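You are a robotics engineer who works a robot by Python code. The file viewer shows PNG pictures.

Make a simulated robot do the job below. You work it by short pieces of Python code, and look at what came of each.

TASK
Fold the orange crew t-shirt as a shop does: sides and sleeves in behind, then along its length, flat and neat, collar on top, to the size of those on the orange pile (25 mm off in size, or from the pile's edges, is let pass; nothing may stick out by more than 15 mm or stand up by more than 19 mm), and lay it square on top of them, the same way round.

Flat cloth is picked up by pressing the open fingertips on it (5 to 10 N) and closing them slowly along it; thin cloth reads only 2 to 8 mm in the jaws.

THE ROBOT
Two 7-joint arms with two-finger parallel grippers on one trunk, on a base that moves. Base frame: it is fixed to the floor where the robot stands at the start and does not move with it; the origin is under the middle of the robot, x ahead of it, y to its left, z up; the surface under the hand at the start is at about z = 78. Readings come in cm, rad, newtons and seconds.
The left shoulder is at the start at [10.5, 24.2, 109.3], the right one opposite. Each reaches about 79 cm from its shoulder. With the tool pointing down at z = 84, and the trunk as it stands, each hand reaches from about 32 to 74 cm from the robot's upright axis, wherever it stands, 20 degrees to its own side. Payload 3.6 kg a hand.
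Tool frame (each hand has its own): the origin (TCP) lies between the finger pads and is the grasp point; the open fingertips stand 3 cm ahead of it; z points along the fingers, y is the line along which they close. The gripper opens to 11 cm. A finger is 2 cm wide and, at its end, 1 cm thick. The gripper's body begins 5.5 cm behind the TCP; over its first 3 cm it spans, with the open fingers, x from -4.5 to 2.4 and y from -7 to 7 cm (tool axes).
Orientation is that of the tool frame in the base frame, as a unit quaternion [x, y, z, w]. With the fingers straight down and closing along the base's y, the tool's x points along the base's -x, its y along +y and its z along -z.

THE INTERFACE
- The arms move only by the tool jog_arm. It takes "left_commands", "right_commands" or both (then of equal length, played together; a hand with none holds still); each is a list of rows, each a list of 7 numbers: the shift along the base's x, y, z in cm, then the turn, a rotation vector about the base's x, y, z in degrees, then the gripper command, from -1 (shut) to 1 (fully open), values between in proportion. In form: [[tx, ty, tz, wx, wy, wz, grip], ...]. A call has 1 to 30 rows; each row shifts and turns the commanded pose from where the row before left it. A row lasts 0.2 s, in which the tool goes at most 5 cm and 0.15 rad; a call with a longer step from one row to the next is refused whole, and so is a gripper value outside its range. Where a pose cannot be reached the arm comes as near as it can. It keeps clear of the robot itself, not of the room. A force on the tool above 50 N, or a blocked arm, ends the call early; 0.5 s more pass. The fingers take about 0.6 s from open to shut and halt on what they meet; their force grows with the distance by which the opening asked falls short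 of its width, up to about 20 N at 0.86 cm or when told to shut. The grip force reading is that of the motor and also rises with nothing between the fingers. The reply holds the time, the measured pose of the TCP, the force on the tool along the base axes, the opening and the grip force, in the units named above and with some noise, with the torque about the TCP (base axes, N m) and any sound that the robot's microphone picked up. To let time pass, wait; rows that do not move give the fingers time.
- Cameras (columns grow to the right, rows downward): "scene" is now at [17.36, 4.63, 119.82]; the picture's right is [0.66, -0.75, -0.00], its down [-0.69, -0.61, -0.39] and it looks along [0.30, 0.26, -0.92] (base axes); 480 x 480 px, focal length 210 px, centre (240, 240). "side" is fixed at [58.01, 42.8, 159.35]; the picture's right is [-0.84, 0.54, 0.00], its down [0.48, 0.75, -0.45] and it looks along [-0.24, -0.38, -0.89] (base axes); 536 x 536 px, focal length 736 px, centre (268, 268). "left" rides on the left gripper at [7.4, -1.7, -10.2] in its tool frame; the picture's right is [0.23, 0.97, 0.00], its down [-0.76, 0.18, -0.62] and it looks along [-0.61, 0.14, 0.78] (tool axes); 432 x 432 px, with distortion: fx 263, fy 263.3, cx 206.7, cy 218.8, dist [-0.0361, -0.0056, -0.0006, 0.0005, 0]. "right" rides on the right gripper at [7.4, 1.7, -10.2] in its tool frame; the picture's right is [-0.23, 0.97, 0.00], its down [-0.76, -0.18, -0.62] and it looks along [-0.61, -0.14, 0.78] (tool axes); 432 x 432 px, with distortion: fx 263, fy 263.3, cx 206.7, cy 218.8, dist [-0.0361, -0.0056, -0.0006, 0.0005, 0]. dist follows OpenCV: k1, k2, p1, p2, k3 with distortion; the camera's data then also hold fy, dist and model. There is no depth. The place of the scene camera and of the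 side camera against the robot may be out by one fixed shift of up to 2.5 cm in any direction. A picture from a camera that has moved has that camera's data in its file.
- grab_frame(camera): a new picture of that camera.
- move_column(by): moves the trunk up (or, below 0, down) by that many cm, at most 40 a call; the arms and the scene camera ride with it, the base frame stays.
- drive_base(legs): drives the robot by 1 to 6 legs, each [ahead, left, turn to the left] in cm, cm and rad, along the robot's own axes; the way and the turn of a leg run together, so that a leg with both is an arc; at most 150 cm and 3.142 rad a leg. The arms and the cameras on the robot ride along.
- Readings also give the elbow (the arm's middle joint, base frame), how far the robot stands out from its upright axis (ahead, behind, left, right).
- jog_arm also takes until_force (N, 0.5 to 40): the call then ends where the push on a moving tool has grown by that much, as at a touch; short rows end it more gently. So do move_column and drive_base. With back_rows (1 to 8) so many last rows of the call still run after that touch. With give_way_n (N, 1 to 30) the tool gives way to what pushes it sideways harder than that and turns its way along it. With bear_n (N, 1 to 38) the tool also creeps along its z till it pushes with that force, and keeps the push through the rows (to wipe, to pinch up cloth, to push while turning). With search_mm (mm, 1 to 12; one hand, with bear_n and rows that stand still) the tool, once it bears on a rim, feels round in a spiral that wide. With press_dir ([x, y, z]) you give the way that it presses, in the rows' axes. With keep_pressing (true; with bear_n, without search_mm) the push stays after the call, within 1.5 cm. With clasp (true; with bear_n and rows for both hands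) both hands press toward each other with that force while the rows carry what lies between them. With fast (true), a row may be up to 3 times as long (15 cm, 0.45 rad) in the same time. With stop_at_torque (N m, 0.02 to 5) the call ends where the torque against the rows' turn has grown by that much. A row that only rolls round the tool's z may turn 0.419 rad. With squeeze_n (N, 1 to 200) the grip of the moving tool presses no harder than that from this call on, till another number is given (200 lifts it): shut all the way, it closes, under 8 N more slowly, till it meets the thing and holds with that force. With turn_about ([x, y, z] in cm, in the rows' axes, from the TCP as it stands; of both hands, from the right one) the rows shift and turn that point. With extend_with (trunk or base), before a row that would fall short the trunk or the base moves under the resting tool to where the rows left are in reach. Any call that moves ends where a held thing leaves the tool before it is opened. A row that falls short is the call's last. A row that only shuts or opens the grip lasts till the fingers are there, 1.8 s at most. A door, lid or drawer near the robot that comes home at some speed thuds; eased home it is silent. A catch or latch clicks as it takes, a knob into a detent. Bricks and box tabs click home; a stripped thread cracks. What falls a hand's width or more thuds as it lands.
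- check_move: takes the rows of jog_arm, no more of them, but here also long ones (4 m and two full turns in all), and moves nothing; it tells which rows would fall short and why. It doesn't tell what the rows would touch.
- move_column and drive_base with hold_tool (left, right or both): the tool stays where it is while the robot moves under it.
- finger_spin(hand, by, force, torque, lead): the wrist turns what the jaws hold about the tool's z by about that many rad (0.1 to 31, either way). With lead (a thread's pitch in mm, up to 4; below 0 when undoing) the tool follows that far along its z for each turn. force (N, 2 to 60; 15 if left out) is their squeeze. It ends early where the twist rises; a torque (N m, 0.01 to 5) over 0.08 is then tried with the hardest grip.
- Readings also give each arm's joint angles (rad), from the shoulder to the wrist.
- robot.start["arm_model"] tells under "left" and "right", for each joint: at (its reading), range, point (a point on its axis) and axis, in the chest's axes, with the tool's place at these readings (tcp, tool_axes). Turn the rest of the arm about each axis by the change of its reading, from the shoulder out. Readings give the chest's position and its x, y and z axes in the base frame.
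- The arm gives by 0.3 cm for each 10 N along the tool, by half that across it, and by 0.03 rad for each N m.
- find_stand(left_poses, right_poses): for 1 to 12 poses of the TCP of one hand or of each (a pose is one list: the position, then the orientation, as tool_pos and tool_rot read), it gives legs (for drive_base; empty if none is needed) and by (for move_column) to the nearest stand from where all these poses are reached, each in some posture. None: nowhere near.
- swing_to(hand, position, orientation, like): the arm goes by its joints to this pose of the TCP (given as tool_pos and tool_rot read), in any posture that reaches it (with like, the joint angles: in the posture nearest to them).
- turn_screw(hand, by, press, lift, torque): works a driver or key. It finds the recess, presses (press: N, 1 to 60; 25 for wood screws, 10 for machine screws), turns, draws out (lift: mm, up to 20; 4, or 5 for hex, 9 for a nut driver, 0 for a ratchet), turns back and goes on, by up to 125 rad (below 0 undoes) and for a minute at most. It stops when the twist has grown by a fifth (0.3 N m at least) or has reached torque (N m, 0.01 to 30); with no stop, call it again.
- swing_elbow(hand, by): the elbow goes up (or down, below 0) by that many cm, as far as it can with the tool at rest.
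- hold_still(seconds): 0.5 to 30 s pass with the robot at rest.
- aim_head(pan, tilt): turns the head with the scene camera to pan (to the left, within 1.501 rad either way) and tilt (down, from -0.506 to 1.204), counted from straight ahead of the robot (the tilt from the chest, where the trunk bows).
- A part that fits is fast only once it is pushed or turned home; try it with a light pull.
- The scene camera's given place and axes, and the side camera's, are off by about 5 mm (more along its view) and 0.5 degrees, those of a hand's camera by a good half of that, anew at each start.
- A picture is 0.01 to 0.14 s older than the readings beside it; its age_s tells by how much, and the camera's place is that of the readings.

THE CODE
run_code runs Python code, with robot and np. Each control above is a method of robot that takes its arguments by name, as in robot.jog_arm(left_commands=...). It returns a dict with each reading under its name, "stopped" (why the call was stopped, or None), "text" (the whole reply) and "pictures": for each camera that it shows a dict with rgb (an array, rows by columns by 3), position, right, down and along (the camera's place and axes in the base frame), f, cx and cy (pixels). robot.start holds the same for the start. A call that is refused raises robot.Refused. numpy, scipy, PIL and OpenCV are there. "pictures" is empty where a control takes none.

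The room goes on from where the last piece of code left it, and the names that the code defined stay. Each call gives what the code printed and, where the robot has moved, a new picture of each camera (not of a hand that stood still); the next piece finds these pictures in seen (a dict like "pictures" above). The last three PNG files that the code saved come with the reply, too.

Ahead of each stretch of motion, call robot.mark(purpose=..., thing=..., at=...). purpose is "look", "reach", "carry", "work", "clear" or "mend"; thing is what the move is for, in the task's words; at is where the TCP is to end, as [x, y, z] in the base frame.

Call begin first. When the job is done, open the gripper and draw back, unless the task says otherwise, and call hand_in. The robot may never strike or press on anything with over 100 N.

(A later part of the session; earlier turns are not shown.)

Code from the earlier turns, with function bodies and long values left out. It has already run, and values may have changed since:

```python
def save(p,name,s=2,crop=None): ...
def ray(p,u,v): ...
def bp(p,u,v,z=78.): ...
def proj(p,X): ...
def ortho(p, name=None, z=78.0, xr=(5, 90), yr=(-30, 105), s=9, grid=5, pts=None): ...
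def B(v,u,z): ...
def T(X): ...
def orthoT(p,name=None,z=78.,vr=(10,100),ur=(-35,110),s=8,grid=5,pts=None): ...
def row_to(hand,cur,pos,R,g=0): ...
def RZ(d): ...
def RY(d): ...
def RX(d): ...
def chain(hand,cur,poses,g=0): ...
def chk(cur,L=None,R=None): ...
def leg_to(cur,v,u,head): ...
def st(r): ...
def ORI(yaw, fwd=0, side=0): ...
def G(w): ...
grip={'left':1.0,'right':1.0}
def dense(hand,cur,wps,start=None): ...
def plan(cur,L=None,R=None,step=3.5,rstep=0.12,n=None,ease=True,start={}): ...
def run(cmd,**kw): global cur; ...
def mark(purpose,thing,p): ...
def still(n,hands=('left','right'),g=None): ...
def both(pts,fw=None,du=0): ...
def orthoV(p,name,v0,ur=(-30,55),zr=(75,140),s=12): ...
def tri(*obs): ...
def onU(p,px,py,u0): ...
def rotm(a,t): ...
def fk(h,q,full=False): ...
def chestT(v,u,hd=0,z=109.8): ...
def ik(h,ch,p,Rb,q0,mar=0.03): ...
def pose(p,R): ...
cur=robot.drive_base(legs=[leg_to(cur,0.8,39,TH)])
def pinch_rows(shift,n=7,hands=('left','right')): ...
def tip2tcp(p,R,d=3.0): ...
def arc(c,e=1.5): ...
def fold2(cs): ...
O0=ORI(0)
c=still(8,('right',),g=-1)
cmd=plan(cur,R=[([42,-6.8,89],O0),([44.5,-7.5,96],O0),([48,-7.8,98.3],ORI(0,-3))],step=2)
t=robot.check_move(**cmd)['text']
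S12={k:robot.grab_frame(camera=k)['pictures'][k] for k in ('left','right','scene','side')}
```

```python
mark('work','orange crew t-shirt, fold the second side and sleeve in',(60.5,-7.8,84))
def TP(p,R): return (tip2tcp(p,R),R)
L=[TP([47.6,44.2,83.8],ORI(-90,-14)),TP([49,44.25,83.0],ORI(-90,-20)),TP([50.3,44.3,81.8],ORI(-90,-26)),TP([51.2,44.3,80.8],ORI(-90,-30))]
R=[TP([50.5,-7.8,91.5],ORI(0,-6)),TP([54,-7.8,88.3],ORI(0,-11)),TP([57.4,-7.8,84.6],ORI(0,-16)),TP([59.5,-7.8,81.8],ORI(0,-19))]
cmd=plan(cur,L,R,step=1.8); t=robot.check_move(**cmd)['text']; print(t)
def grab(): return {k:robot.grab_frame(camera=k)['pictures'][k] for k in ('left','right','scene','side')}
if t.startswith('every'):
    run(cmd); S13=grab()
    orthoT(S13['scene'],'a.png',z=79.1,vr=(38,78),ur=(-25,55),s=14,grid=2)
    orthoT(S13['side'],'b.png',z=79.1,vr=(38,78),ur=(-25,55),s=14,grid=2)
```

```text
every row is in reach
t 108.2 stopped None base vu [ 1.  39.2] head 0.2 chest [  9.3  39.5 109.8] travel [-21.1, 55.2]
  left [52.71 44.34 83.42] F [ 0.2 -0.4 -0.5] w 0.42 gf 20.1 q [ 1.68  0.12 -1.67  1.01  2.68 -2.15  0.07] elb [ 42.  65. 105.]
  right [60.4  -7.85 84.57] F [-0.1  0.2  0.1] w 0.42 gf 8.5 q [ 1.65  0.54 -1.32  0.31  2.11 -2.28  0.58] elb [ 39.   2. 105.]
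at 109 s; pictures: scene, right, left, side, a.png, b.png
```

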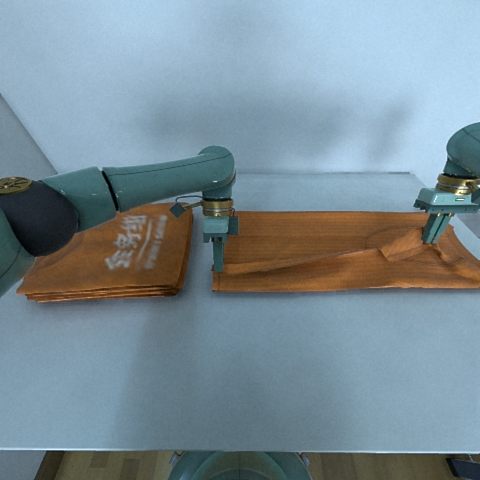

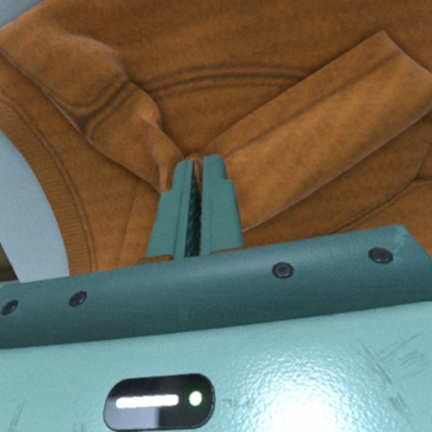

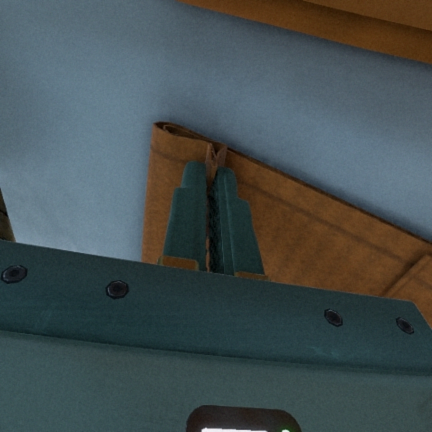

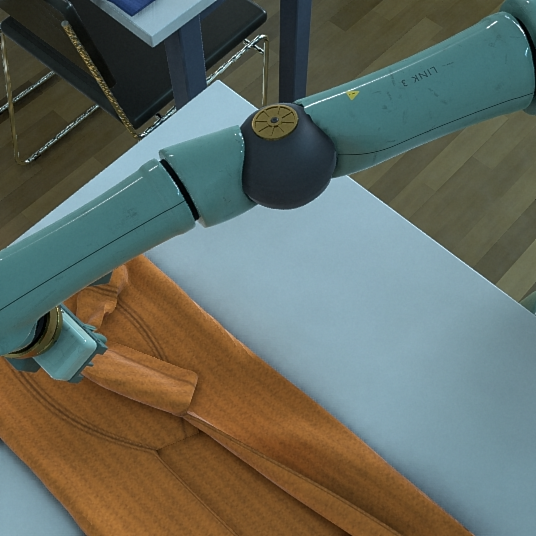

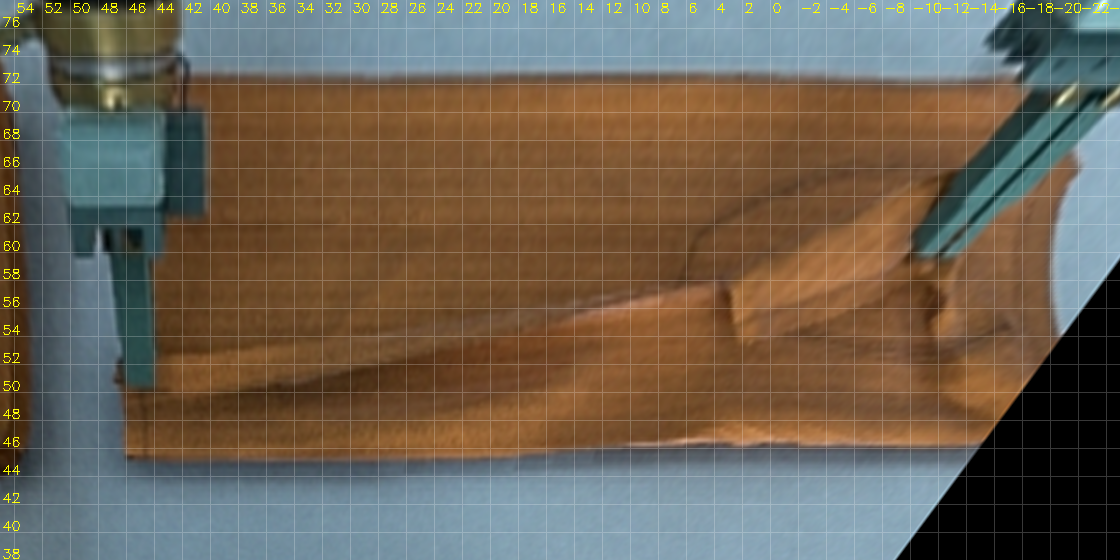

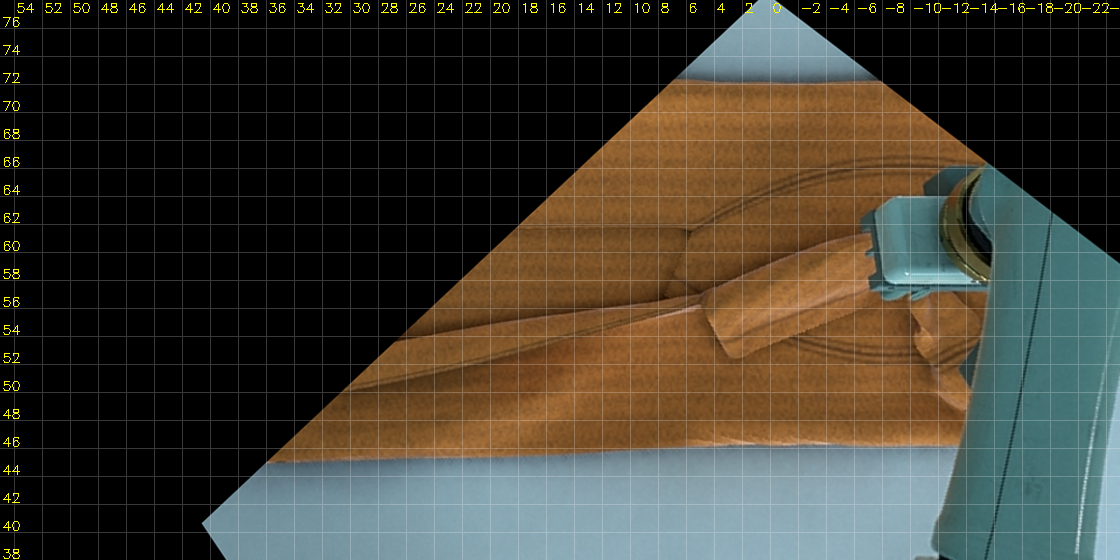

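```python
mark('clear','orange crew t-shirt',(64,-7.8,91))
grip['left']=grip['right']=G(0.45)
def TG(p,R,w): return (tip2tcp(p,R),R,G(w))
L=[TG([51.5,44.3,80.9],ORI(-90,-28),1.6),TG([52.5,44.3,80.9],ORI(-90,-22),2.2),TG([55.5,44.3,80.8],ORI(-90,-12),2.4),TG([58.5,44.3,81.5],ORI(-90,-6),2.4),TG([61,45,88],ORI(-90,0),3)]
R=[TG([59.7,-7.8,81.7],ORI(0,-18),1.5),TG([60.8,-7.8,81.5],ORI(0,-13),2.0),TG([63.5,-7.8,81.4],ORI(0,-5),2.2),TG([66,-7.8,82.2],ORI(0,2),2.4),TG([63,-7.8,89],ORI(0,2),3)]
c1=plan(cur,L[:1],R[:1],n=3,ease=False)
for k in c1:
    for r_ in c1[k]: r_[6]=c1[k][-1][6]
g0=dict(grip); grip['left']=L[0][2]; grip['right']=R[0][2]
c2=plan(cur,L[1:],R[1:],step=1.6,start={'left':L[0],'right':R[0]}); grip.update(g0)
cmd={k:c1[k]+c2[k] for k in c1}
t=robot.check_move(**cmd)['text']; print(t)
if t.startswith('every'):
    run(cmd); S14=grab()
    orthoT(S14['scene'],'a.png',z=79.1,vr=(38,78),ur=(-25,55),s=14,grid=2)
    orthoT(S14['side'],'b.png',z=79.1,vr=(38,78),ur=(-25,55),s=14,grid=2)
```

```text
every row is in reach
t 111.8 stopped None base vu [ 1.  39.2] head 0.2 chest [  9.3  39.5 109.8] travel [-21.1, 55.2]
  left [61.06 45.05 90.92] F [-0.2 -0.  -0.2] w 2.96 gf 0.1 q [ 1.82  0.19 -1.56  1.16  2.2  -1.94  0.02] elb [ 42.  67. 110.]
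  right [62.91 -7.78 91.95] F [ 0.2 -0.3 -0.5] w 3.0 gf 0.2 q [ 1.69  0.87 -1.24  0.95  2.07 -2.07  0.76] elb [ 33.  -7. 108.]
at 112 s; pictures: scene, right, left, side, a.png, b.png
```

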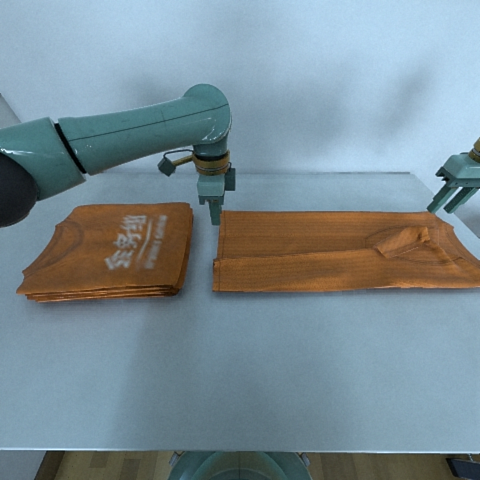

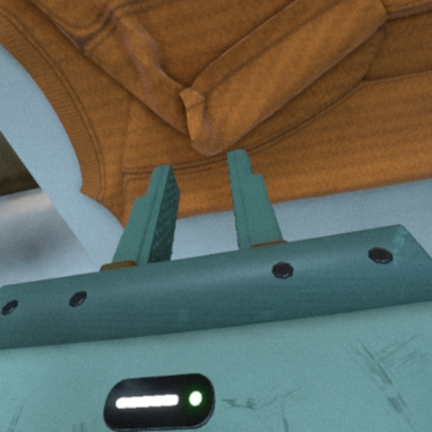

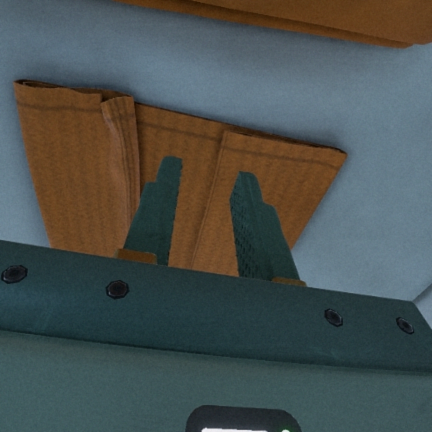

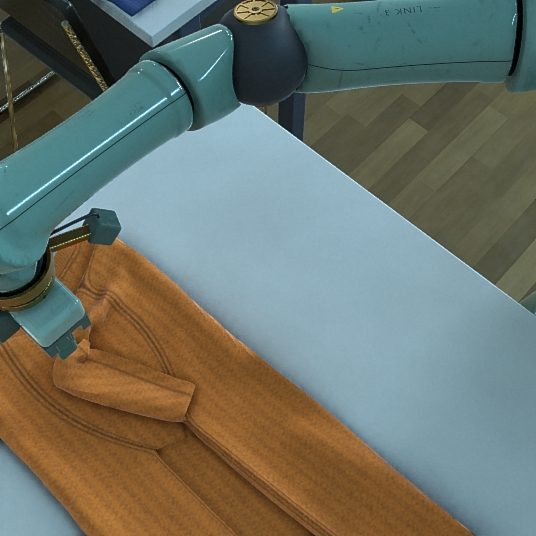

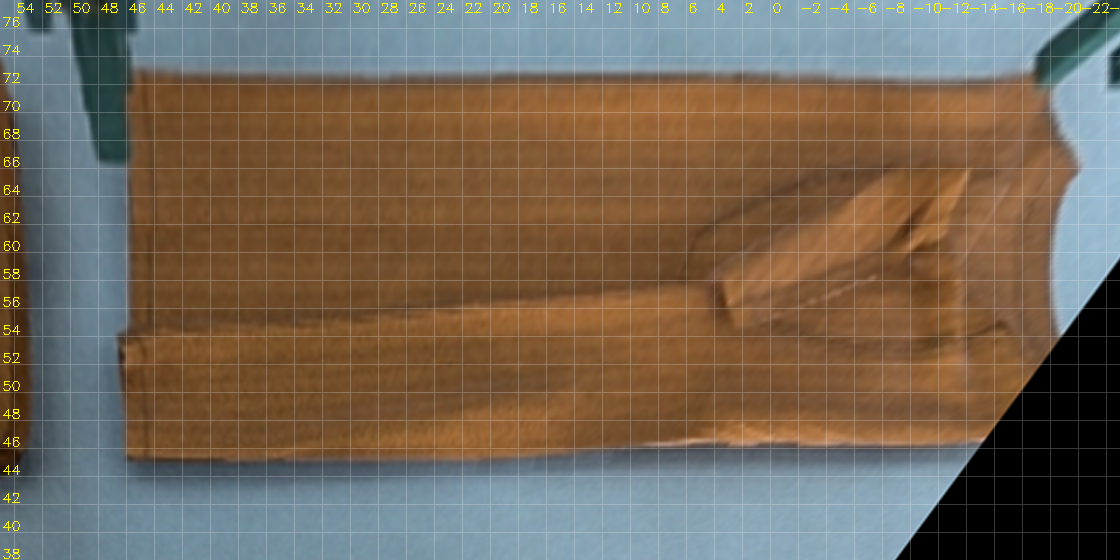

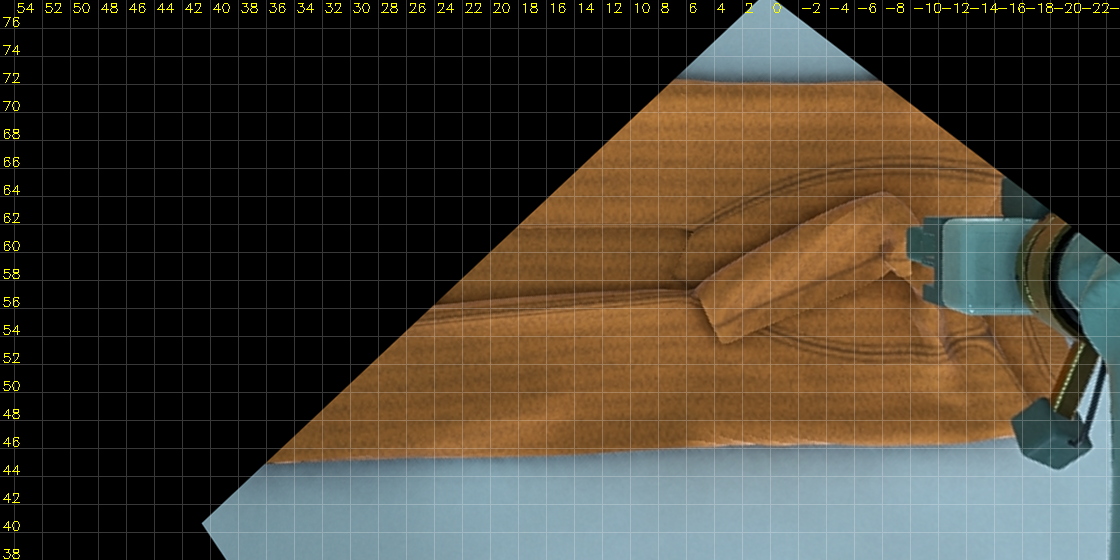

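```python
save(S14['right'],'a.png',3,(0,0,432,250)); save(S14['left'],'b.png',5,(0,60,250,260)); save(S14['scene'],'c.png',9,(360,205,480,295))
pr,ps_=S14['right'],S14['side']
# offset from flat features: armpit of sleeve N
print(T(bp(pr,360,81,79.3)).round(2),T(bp(ps_,157,450,79.3)).round(2))
```

```text
[62.84  4.99 79.3 ] [61.43  5.76 79.3 ]
at 112 s; pictures: a.png, b.png, c.png
```

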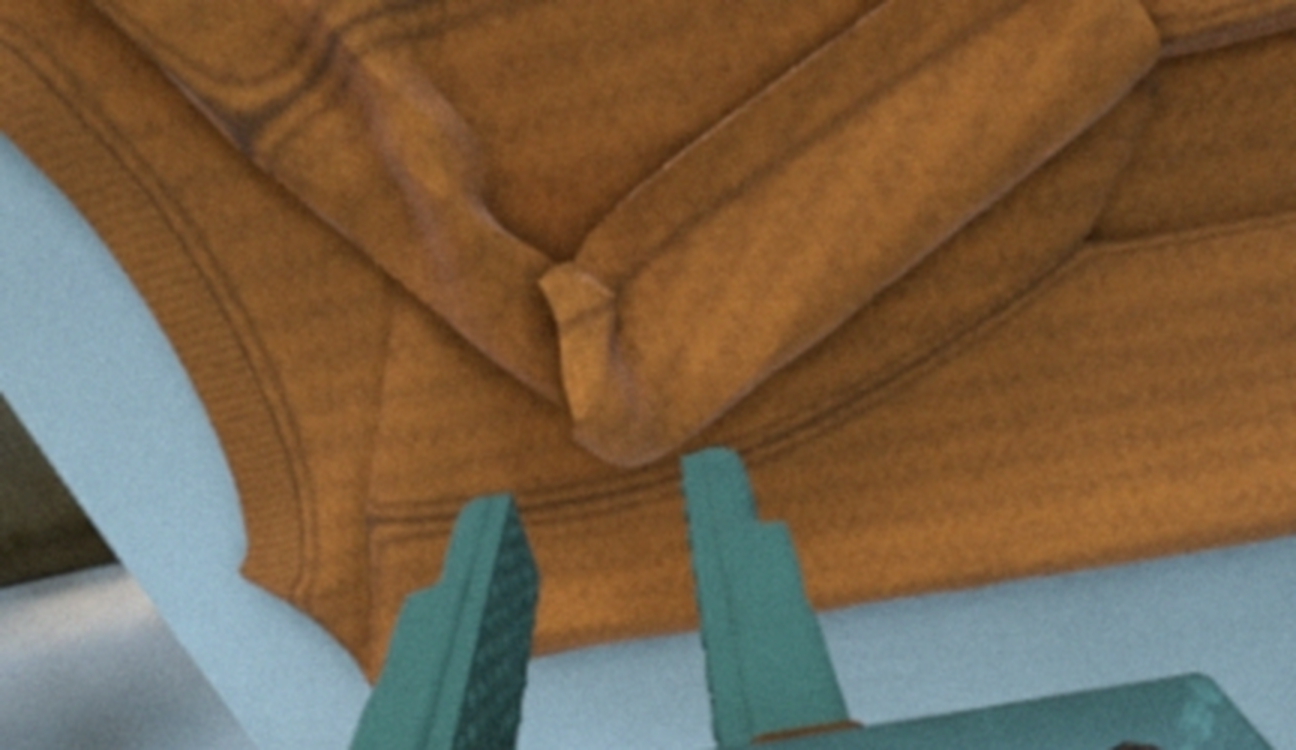

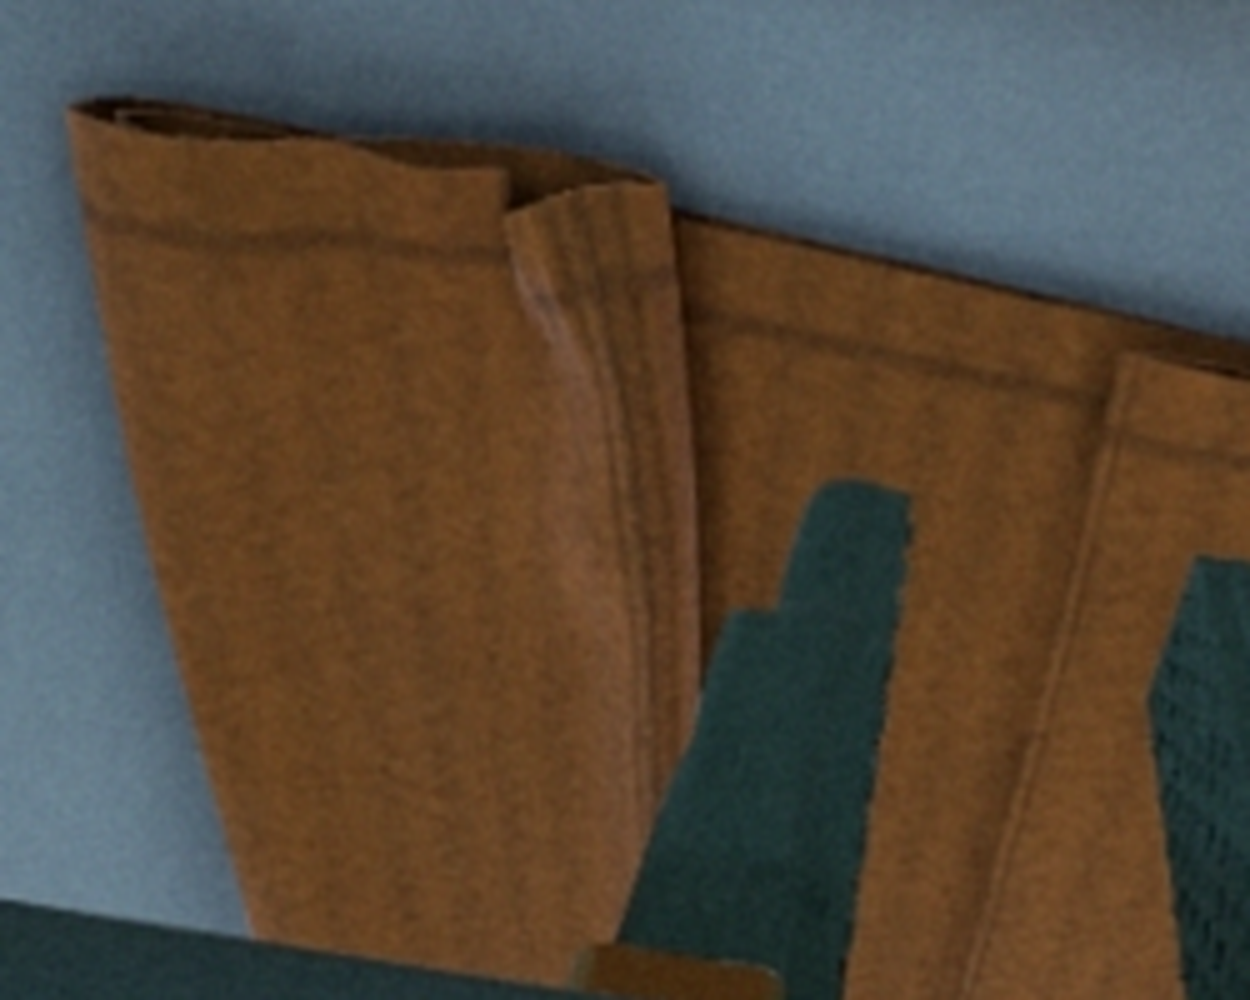

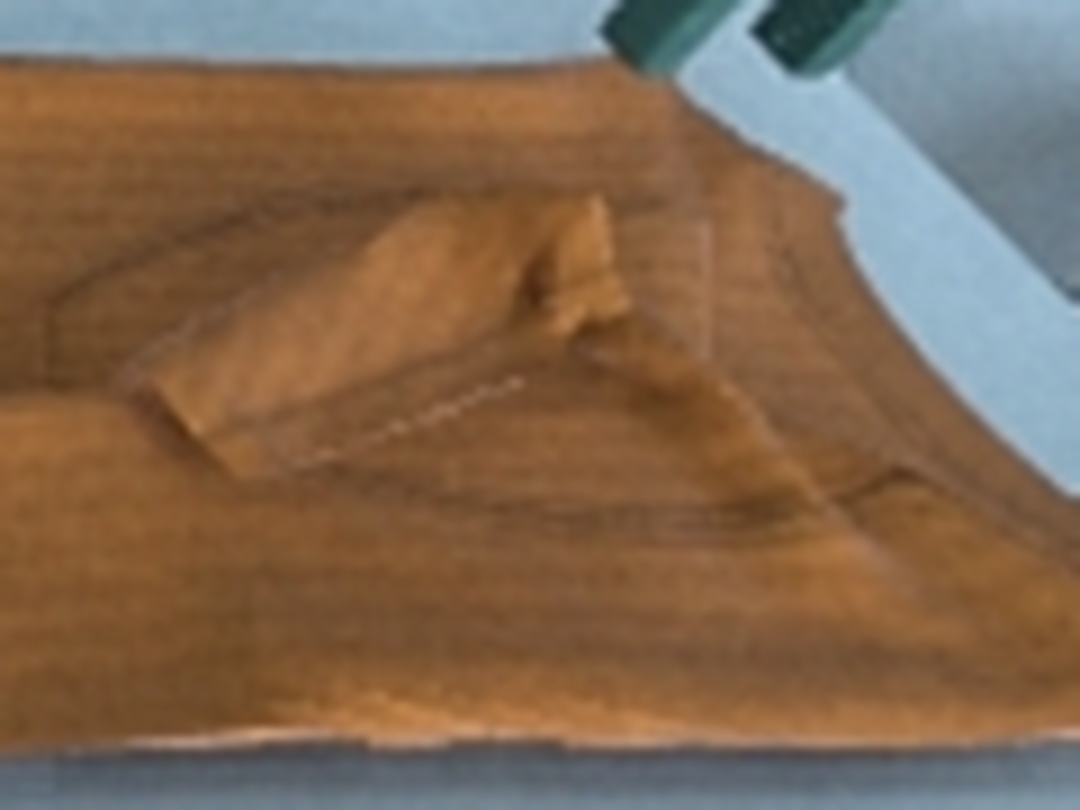

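```python
off=bp(pr,360,81,79.3)-bp(ps_,157,450,79.3)
sd=dict(ps_); sd['position']=np.array(ps_['position'])+off
sc=dict(S14['scene']); o2=bp(pr,360,81,79.3)-bp(sc,360+48/9-.5,205+315/9-.5,79.3); print(T(o2)); sc['position']=np.array(sc['position'])+o2
save(ps_,'a.png',7,(40,270,210,440))
def R3(x,y): return (x/3-.5,y/3-.5)
def S9_(x,y): return (360+x/9-.5,205+y/9-.5)
for nm,a,b in (('tip',R3(540,282),S9_(630,312)),('tip2',R3(578,428),S9_(598,197)),('tip3',R3(612,293),S9_(555,305)),('armpit F',R3(1160,50),S9_(150,385)),('shoulder tip F',R3(245,140),S9_(900,468)),('collar tip',R3(242,573),S9_(843,203))):
    print(nm,tri((pr,*a),(sc,*b)))
print('lower corner',tri((sd,194,383),(sc,*S9_(240,475))),'armpit',tri((sd,185,419),(pr,*R3(1160,50))))
orthoT(pr,'b.png',z=80.3,vr=(50,76),ur=(-24,10),s=32,grid=1)
```

```text
[ 2.23143528 -0.66696847  0.        ]
tip (array([59.93, -8.8 , 82.63]), array([0.14, 0.14]))
tip2 (array([62.97, -8.66, 84.1 ]), array([0.14, 0.14]))
tip3 (array([60.61, -7.3 , 82.21]), array([0.08, 0.08]))
armpit F (array([58.26,  5.04, 81.68]), array([0.09, 0.09]))
shoulder tip F (array([ 55.7 , -14.63,  81.13]), array([0.11, 0.11]))
collar tip (array([ 67.2 , -21.85,  79.66]), array([0.16, 0.16]))
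lower corner (array([55.3 ,  3.31, 81.27]), array([0.26, 0.26])) armpit (array([58.52,  5.3 , 81.23]), array([0.12, 0.12]))
at 112 s; pictures: a.png, b.png
```

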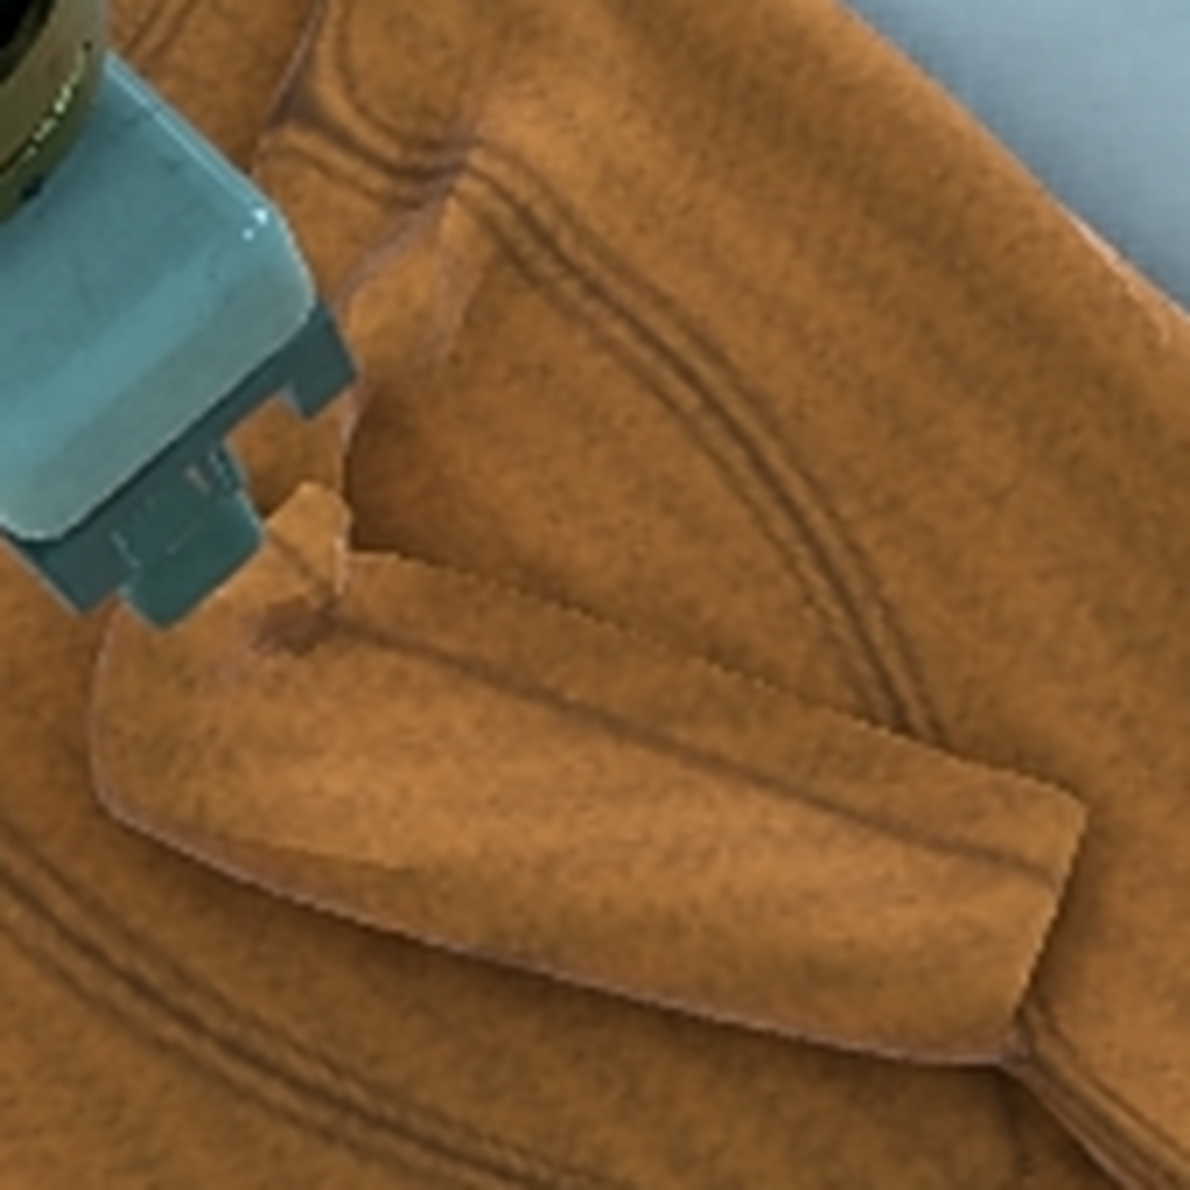

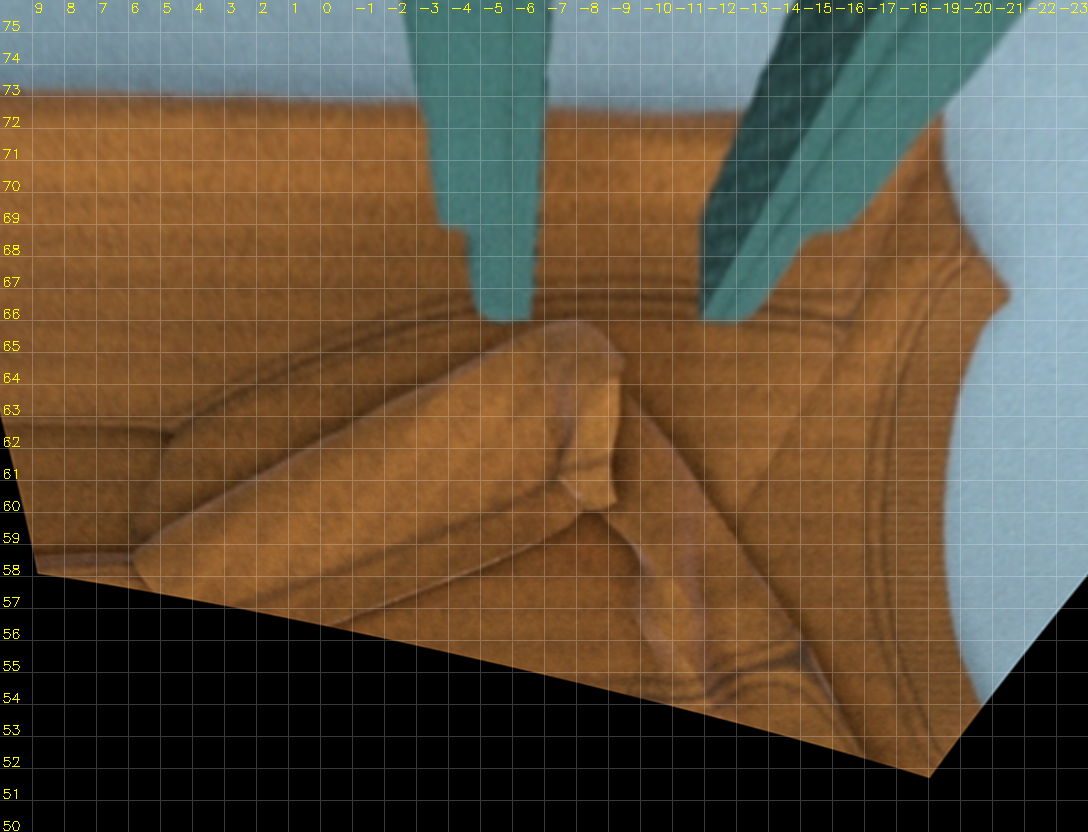

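```python
ch=chestT(1.0,39.5,0.2); qR=np.array(cur['right_joint angles'])
for f,s in ((5,0),(10,0),(15,0),(10,-10),(5,-15)):
    R_=ORI(0,f,s); q,e=ik('right',ch,tip2tcp([70.5,-6.8,81.5],R_),R_,qR); print(f,s,round(e,1),q.round(2))
mark('mend','orange crew t-shirt, turned-back sleeve end',(60,-8.2,85))
cmd=plan(cur,R=[TG([59.8,-8.2,86],ORI(0,24),3.4)],step=2.5); t=robot.check_move(**cmd)['text']; print(t)
if t.startswith('every'):
    run(cmd); S15=grab(); save(S15['right'],'a.png',4,(70,40,350,260))
```

```text
5 0 1.0 [ 1.67  0.46 -1.23  0.19  1.79 -1.65  0.22]
10 0 0.0 [ 1.64  0.56 -1.29  0.4   1.85 -1.6   0.29]
15 0 0.0 [ 1.57  0.72 -1.24  0.71  1.78 -1.52  0.41]
10 -10 0.0 [ 1.62  0.63 -1.35  0.65  1.69 -1.61  0.5 ]
5 -15 0.0 [ 1.67  0.47 -1.44  0.39  1.7  -1.65  0.44]
every row is in reach
t 113.4 stopped None base vu [ 1.  39.2] head 0.2 chest [  9.3  39.5 109.7] travel [-21.1, 55.2]
  left [60.99 45.02 90.95] F [ 0.3  0.1 -0.3] w 2.96 gf 0.0 q [ 1.82  0.19 -1.56  1.16  2.21 -1.94  0.02] elb [ 42.  67. 110.]
  right [58.61 -8.22 88.88] F [-0.1 -0.1  0.3] w 3.31 gf 0.1 q [ 1.44  1.29 -1.2   1.59  1.75 -1.4   0.71] elb [ 22. -14. 106.]
at 113 s; pictures: scene, right, side, a.png
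```

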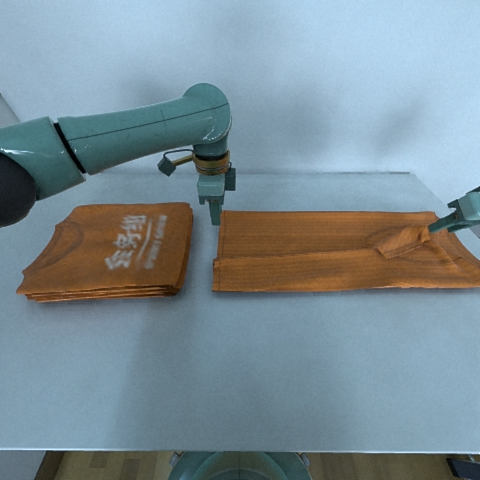

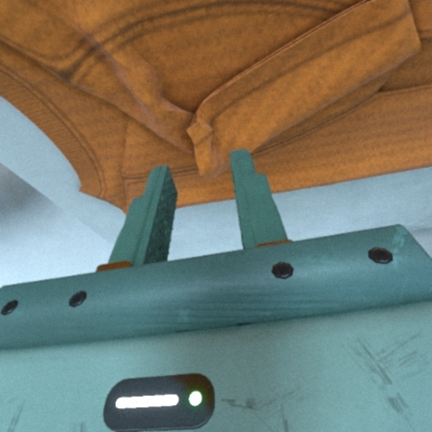

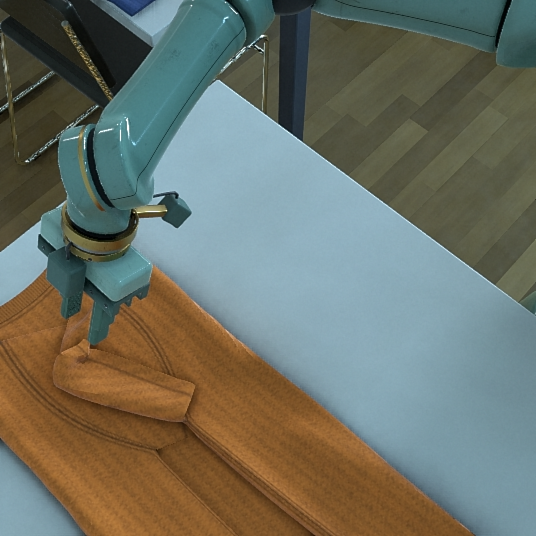

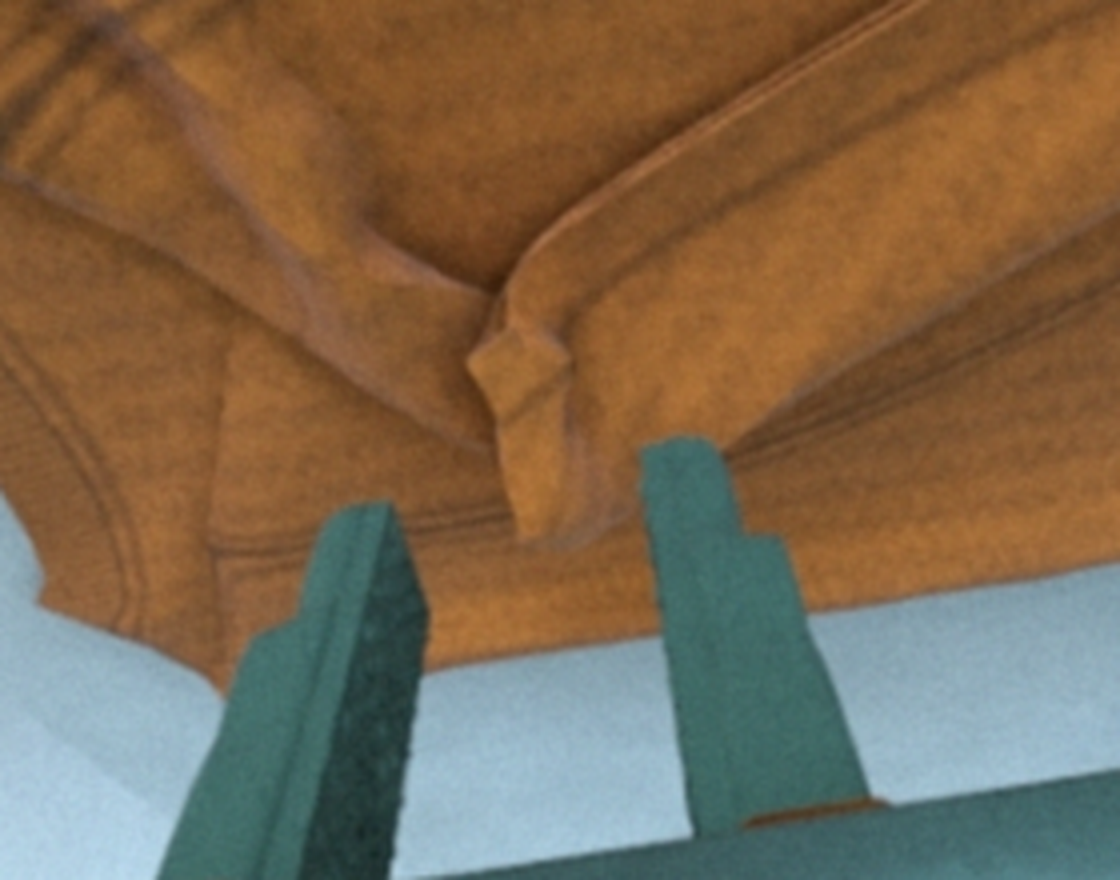

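```python
def R4(x,y): return (70+x/4-.5,40+y/4-.5)
p1,p2=S14['right'],S15['right']
for nm,a,b in (('tip',R3(540,282),R4(468,362)),('peak',R3(578,428),R4(520,540)),('tip3',R3(612,293),R4(570,360)),('shoulder tip F',R3(245,140),R4(0,165)),('collar tip',R3(242,573),R4(38,603)),('shoulder tip N',R3(372,520),R4(212,553)),('armpit N',(360,81),(420,86)),('armpit F',R3(1160,50),(421,49)),('pucker',R3(485,205),R4(368,225))):
    print(nm,tri((p1,*a),(p2,*b)))
```

```text
tip (array([59.97, -9.05, 81.94]), array([0.07, 0.07]))
peak (array([63.19, -8.97, 83.25]), array([0.12, 0.12]))
tip3 (array([60.68, -7.44, 81.66]), array([0.06, 0.06]))
shoulder tip F (array([ 55.64, -14.96,  80.45]), array([0.03, 0.03]))
collar tip (array([ 67.64, -22.78,  78.55]), array([0.05, 0.05]))
shoulder tip N (array([ 66.39, -17.04,  79.24]), array([0.12, 0.12]))
armpit N (array([61.56,  5.12, 81.33]), array([1.23, 1.23]))
armpit F (array([58.43,  5.29, 81.23]), array([0.05, 0.05]))
pucker (array([ 58.34, -10.14,  80.15]), array([0.1, 0.1]))
at 113 s; pictures: none, as the robot has not moved
```

```python
run(plan(cur,R=[TG([61.8,-8.4,80.9],ORI(0,26),3.6)],step=2))
run({'right_commands':[[0,0,0,0,0,0,G(1.8)],[0,0,0,0,0,0,-1],[0,0,0,0,0,0,-1]]},squeeze_n=9)
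```

```text
t 114.8 stopped None base vu [ 1.  39.2] head 0.2 chest [  9.3  39.5 109.7] travel [-21.1, 55.2]
  left [61.   45.02 90.95] F [ 0.   0.1 -0.4] w 2.96 gf 0.1 q [ 1.82  0.19 -1.56  1.16  2.21 -1.94  0.02] elb [ 42.  67. 110.]
  right [60.48 -8.34 83.52] F [0.5 0.4 0.3] w 3.61 gf 0.0 q [ 1.34  1.22 -1.22  1.5   1.62 -1.21  0.64] elb [ 24. -13. 104.]
t 117.3 stopped None base vu [ 1.  39.2] head 0.2 chest [  9.3  39.5 109.7] travel [-21.1, 55.2]
  left [61.   45.01 90.94] F [ 0.   0.1 -0.1] w 2.96 gf 0.1 q [ 1.82  0.19 -1.56  1.16  2.21 -1.94  0.02] elb [ 42.  67. 110.]
  right [60.44 -8.36 83.56] F [ 0.3  0.  -0.2] w 0.27 gf 8.6 q [ 1.34  1.23 -1.22  1.5   1.62 -1.2   0.64] elb [ 24. -13. 104.]
at 117 s; pictures: scene, right, side
```

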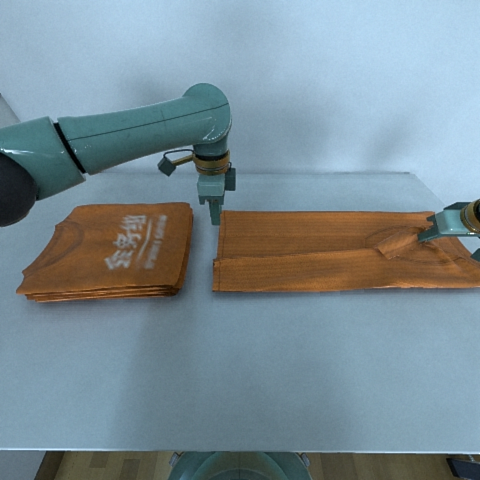

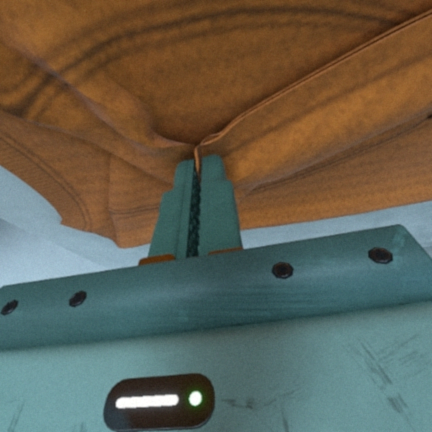

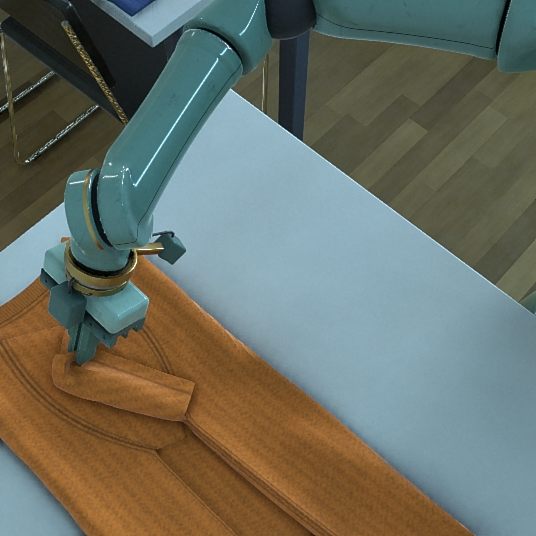

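```python
mark('mend','orange crew t-shirt, lay the sleeve end flat',(68,-7,85))
R=[TG([62.3,-8.2,83.2],ORI(0,22),0),TG([64.5,-7.8,85],ORI(0,16),0),TG([67,-7.3,84],ORI(0,11),0),TG([68.6,-7.0,82.3],ORI(0,8),0)]
cmd=plan(cur,R=R,step=1.5); t=robot.check_move(**cmd)['text']; print(t)
if t.startswith('every'):
    run(cmd); S16=grab(); orthoT(S16['scene'],'a.png',z=79.1,vr=(38,78),ur=(-25,55),s=14,grid=2)
```

```text
every row is in reach
t 119.8 stopped None base vu [ 1.  39.2] head 0.2 chest [  9.3  39.5 109.7] travel [-21.1, 55.2]
  left [60.99 45.   90.96] F [ 0.  -0.2  0. ] w 2.96 gf 0.0 q [ 1.82  0.19 -1.56  1.16  2.21 -1.94  0.02] elb [ 42.  67. 110.]
  right [68.15 -7.02 85.27] F [0.1 0.7 0.3] w 0.27 gf 8.4 q [ 1.61  0.69 -1.22  0.64  1.84 -1.72  0.45] elb [ 37.  -2. 105.]
at 120 s; pictures: scene, right, side, a.png
```

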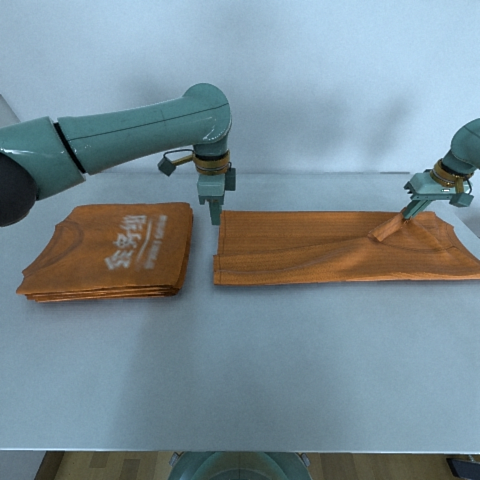

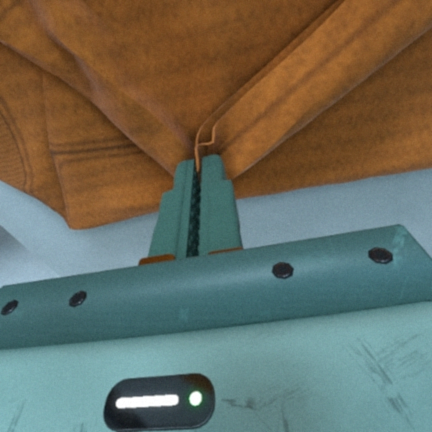

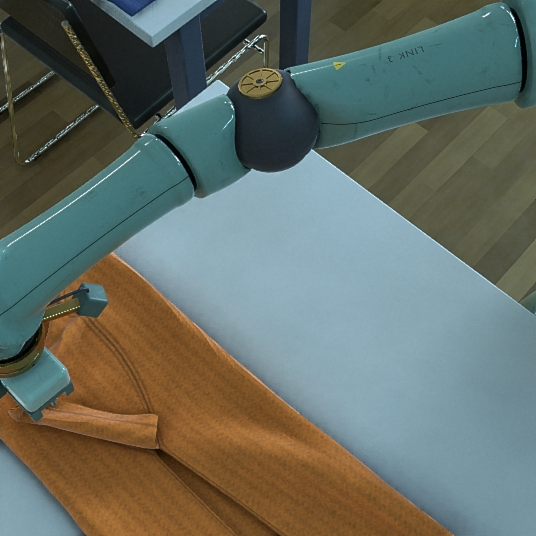

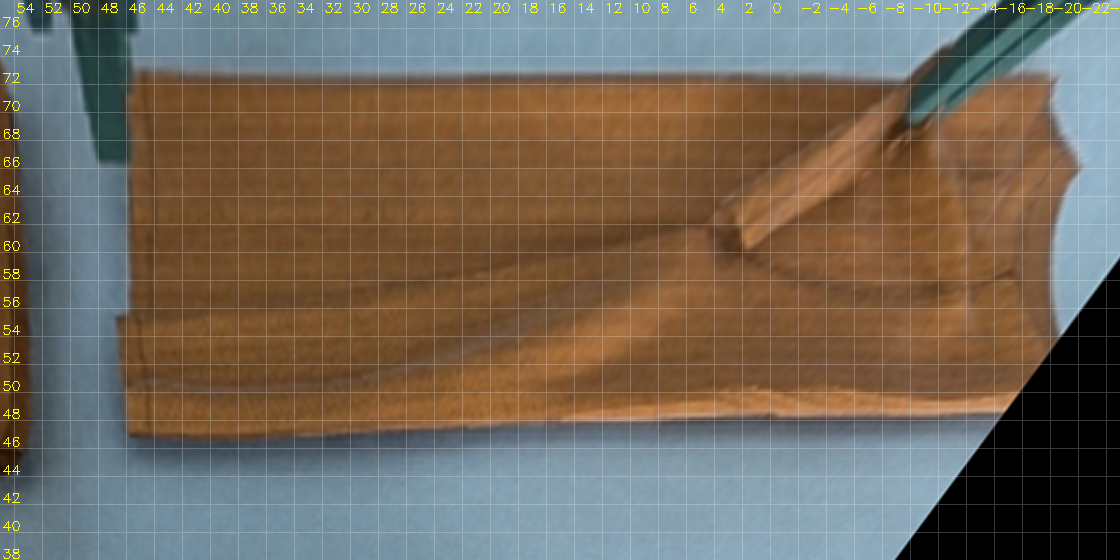

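```python
mark('mend','orange crew t-shirt, let the second fold back',(46,-7.3,98.5))
R=[TG([65,-7.0,87.5],ORI(-30,6),0),TG([59,-7.1,92.8],ORI(-65,4),0),TG([52,-7.2,95.3],ORI(-100,2),0),TG([46,-7.3,95.5],ORI(-125,0),0)]
cmd=plan(cur,R=R,step=2,rstep=0.14); t=robot.check_move(**cmd)['text']; print(t,len(cmd['right_commands']))
for yw in (-100,-110,-120):
    R2=R[:3]+[TG([46,-7.3,95.5],ORI(yw,0),0)]
    print(yw,robot.check_move(**plan(cur,R=R2,step=2,rstep=0.14))['text'])
```

```text
every row is in reach 18
-100 every row is in reach
-110 every row is in reach
-120 every row is in reach
at 120 s; pictures: scene, side
```

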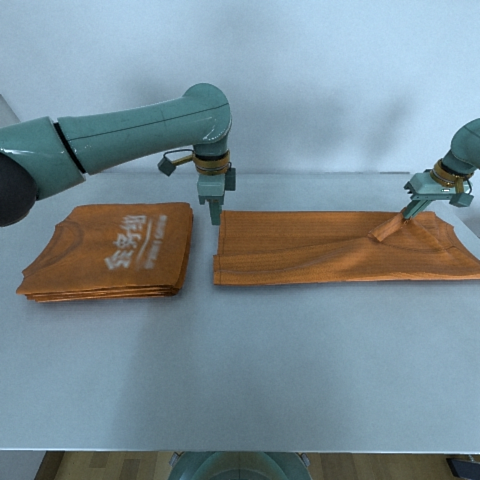

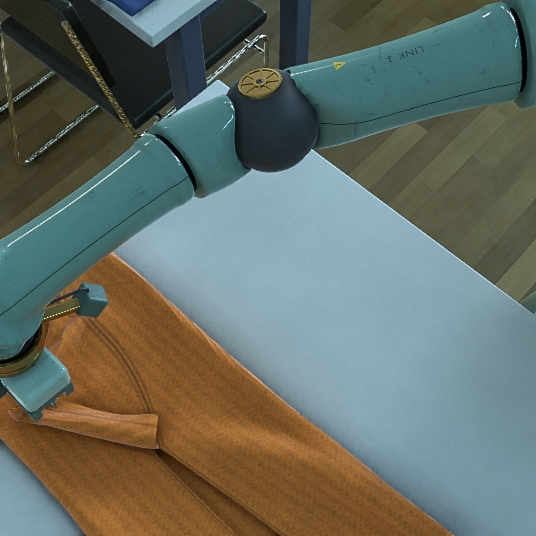

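```python
run(cmd); S17=grab()
orthoT(S17['scene'],'a.png',z=79.1,vr=(38,78),ur=(-25,55),s=14,grid=2)
save(S17['side'],'b.png',3,(60,130,400,420))
```

```text
t 126.3 stopped None base vu [ 1.  39.2] head 0.2 chest [  9.3  39.6 109.7] travel [-21.1, 55.2]
  left [60.99 45.02 90.95] F [-0.   0.2 -0.2] w 2.96 gf 0.1 q [ 1.83  0.19 -1.56  1.16  2.21 -1.94  0.02] elb [ 42.  67. 110.]
  right [46.08 -7.36 98.51] F [0.1 0.1 0. ] w 0.3 gf 8.7 q [ 1.78 -0.23  1.27  1.78 -0.71 -2.39  1.54] elb [ 42.  20. 109.]
at 127 s; pictures: scene, right, side, a.png, b.png
```

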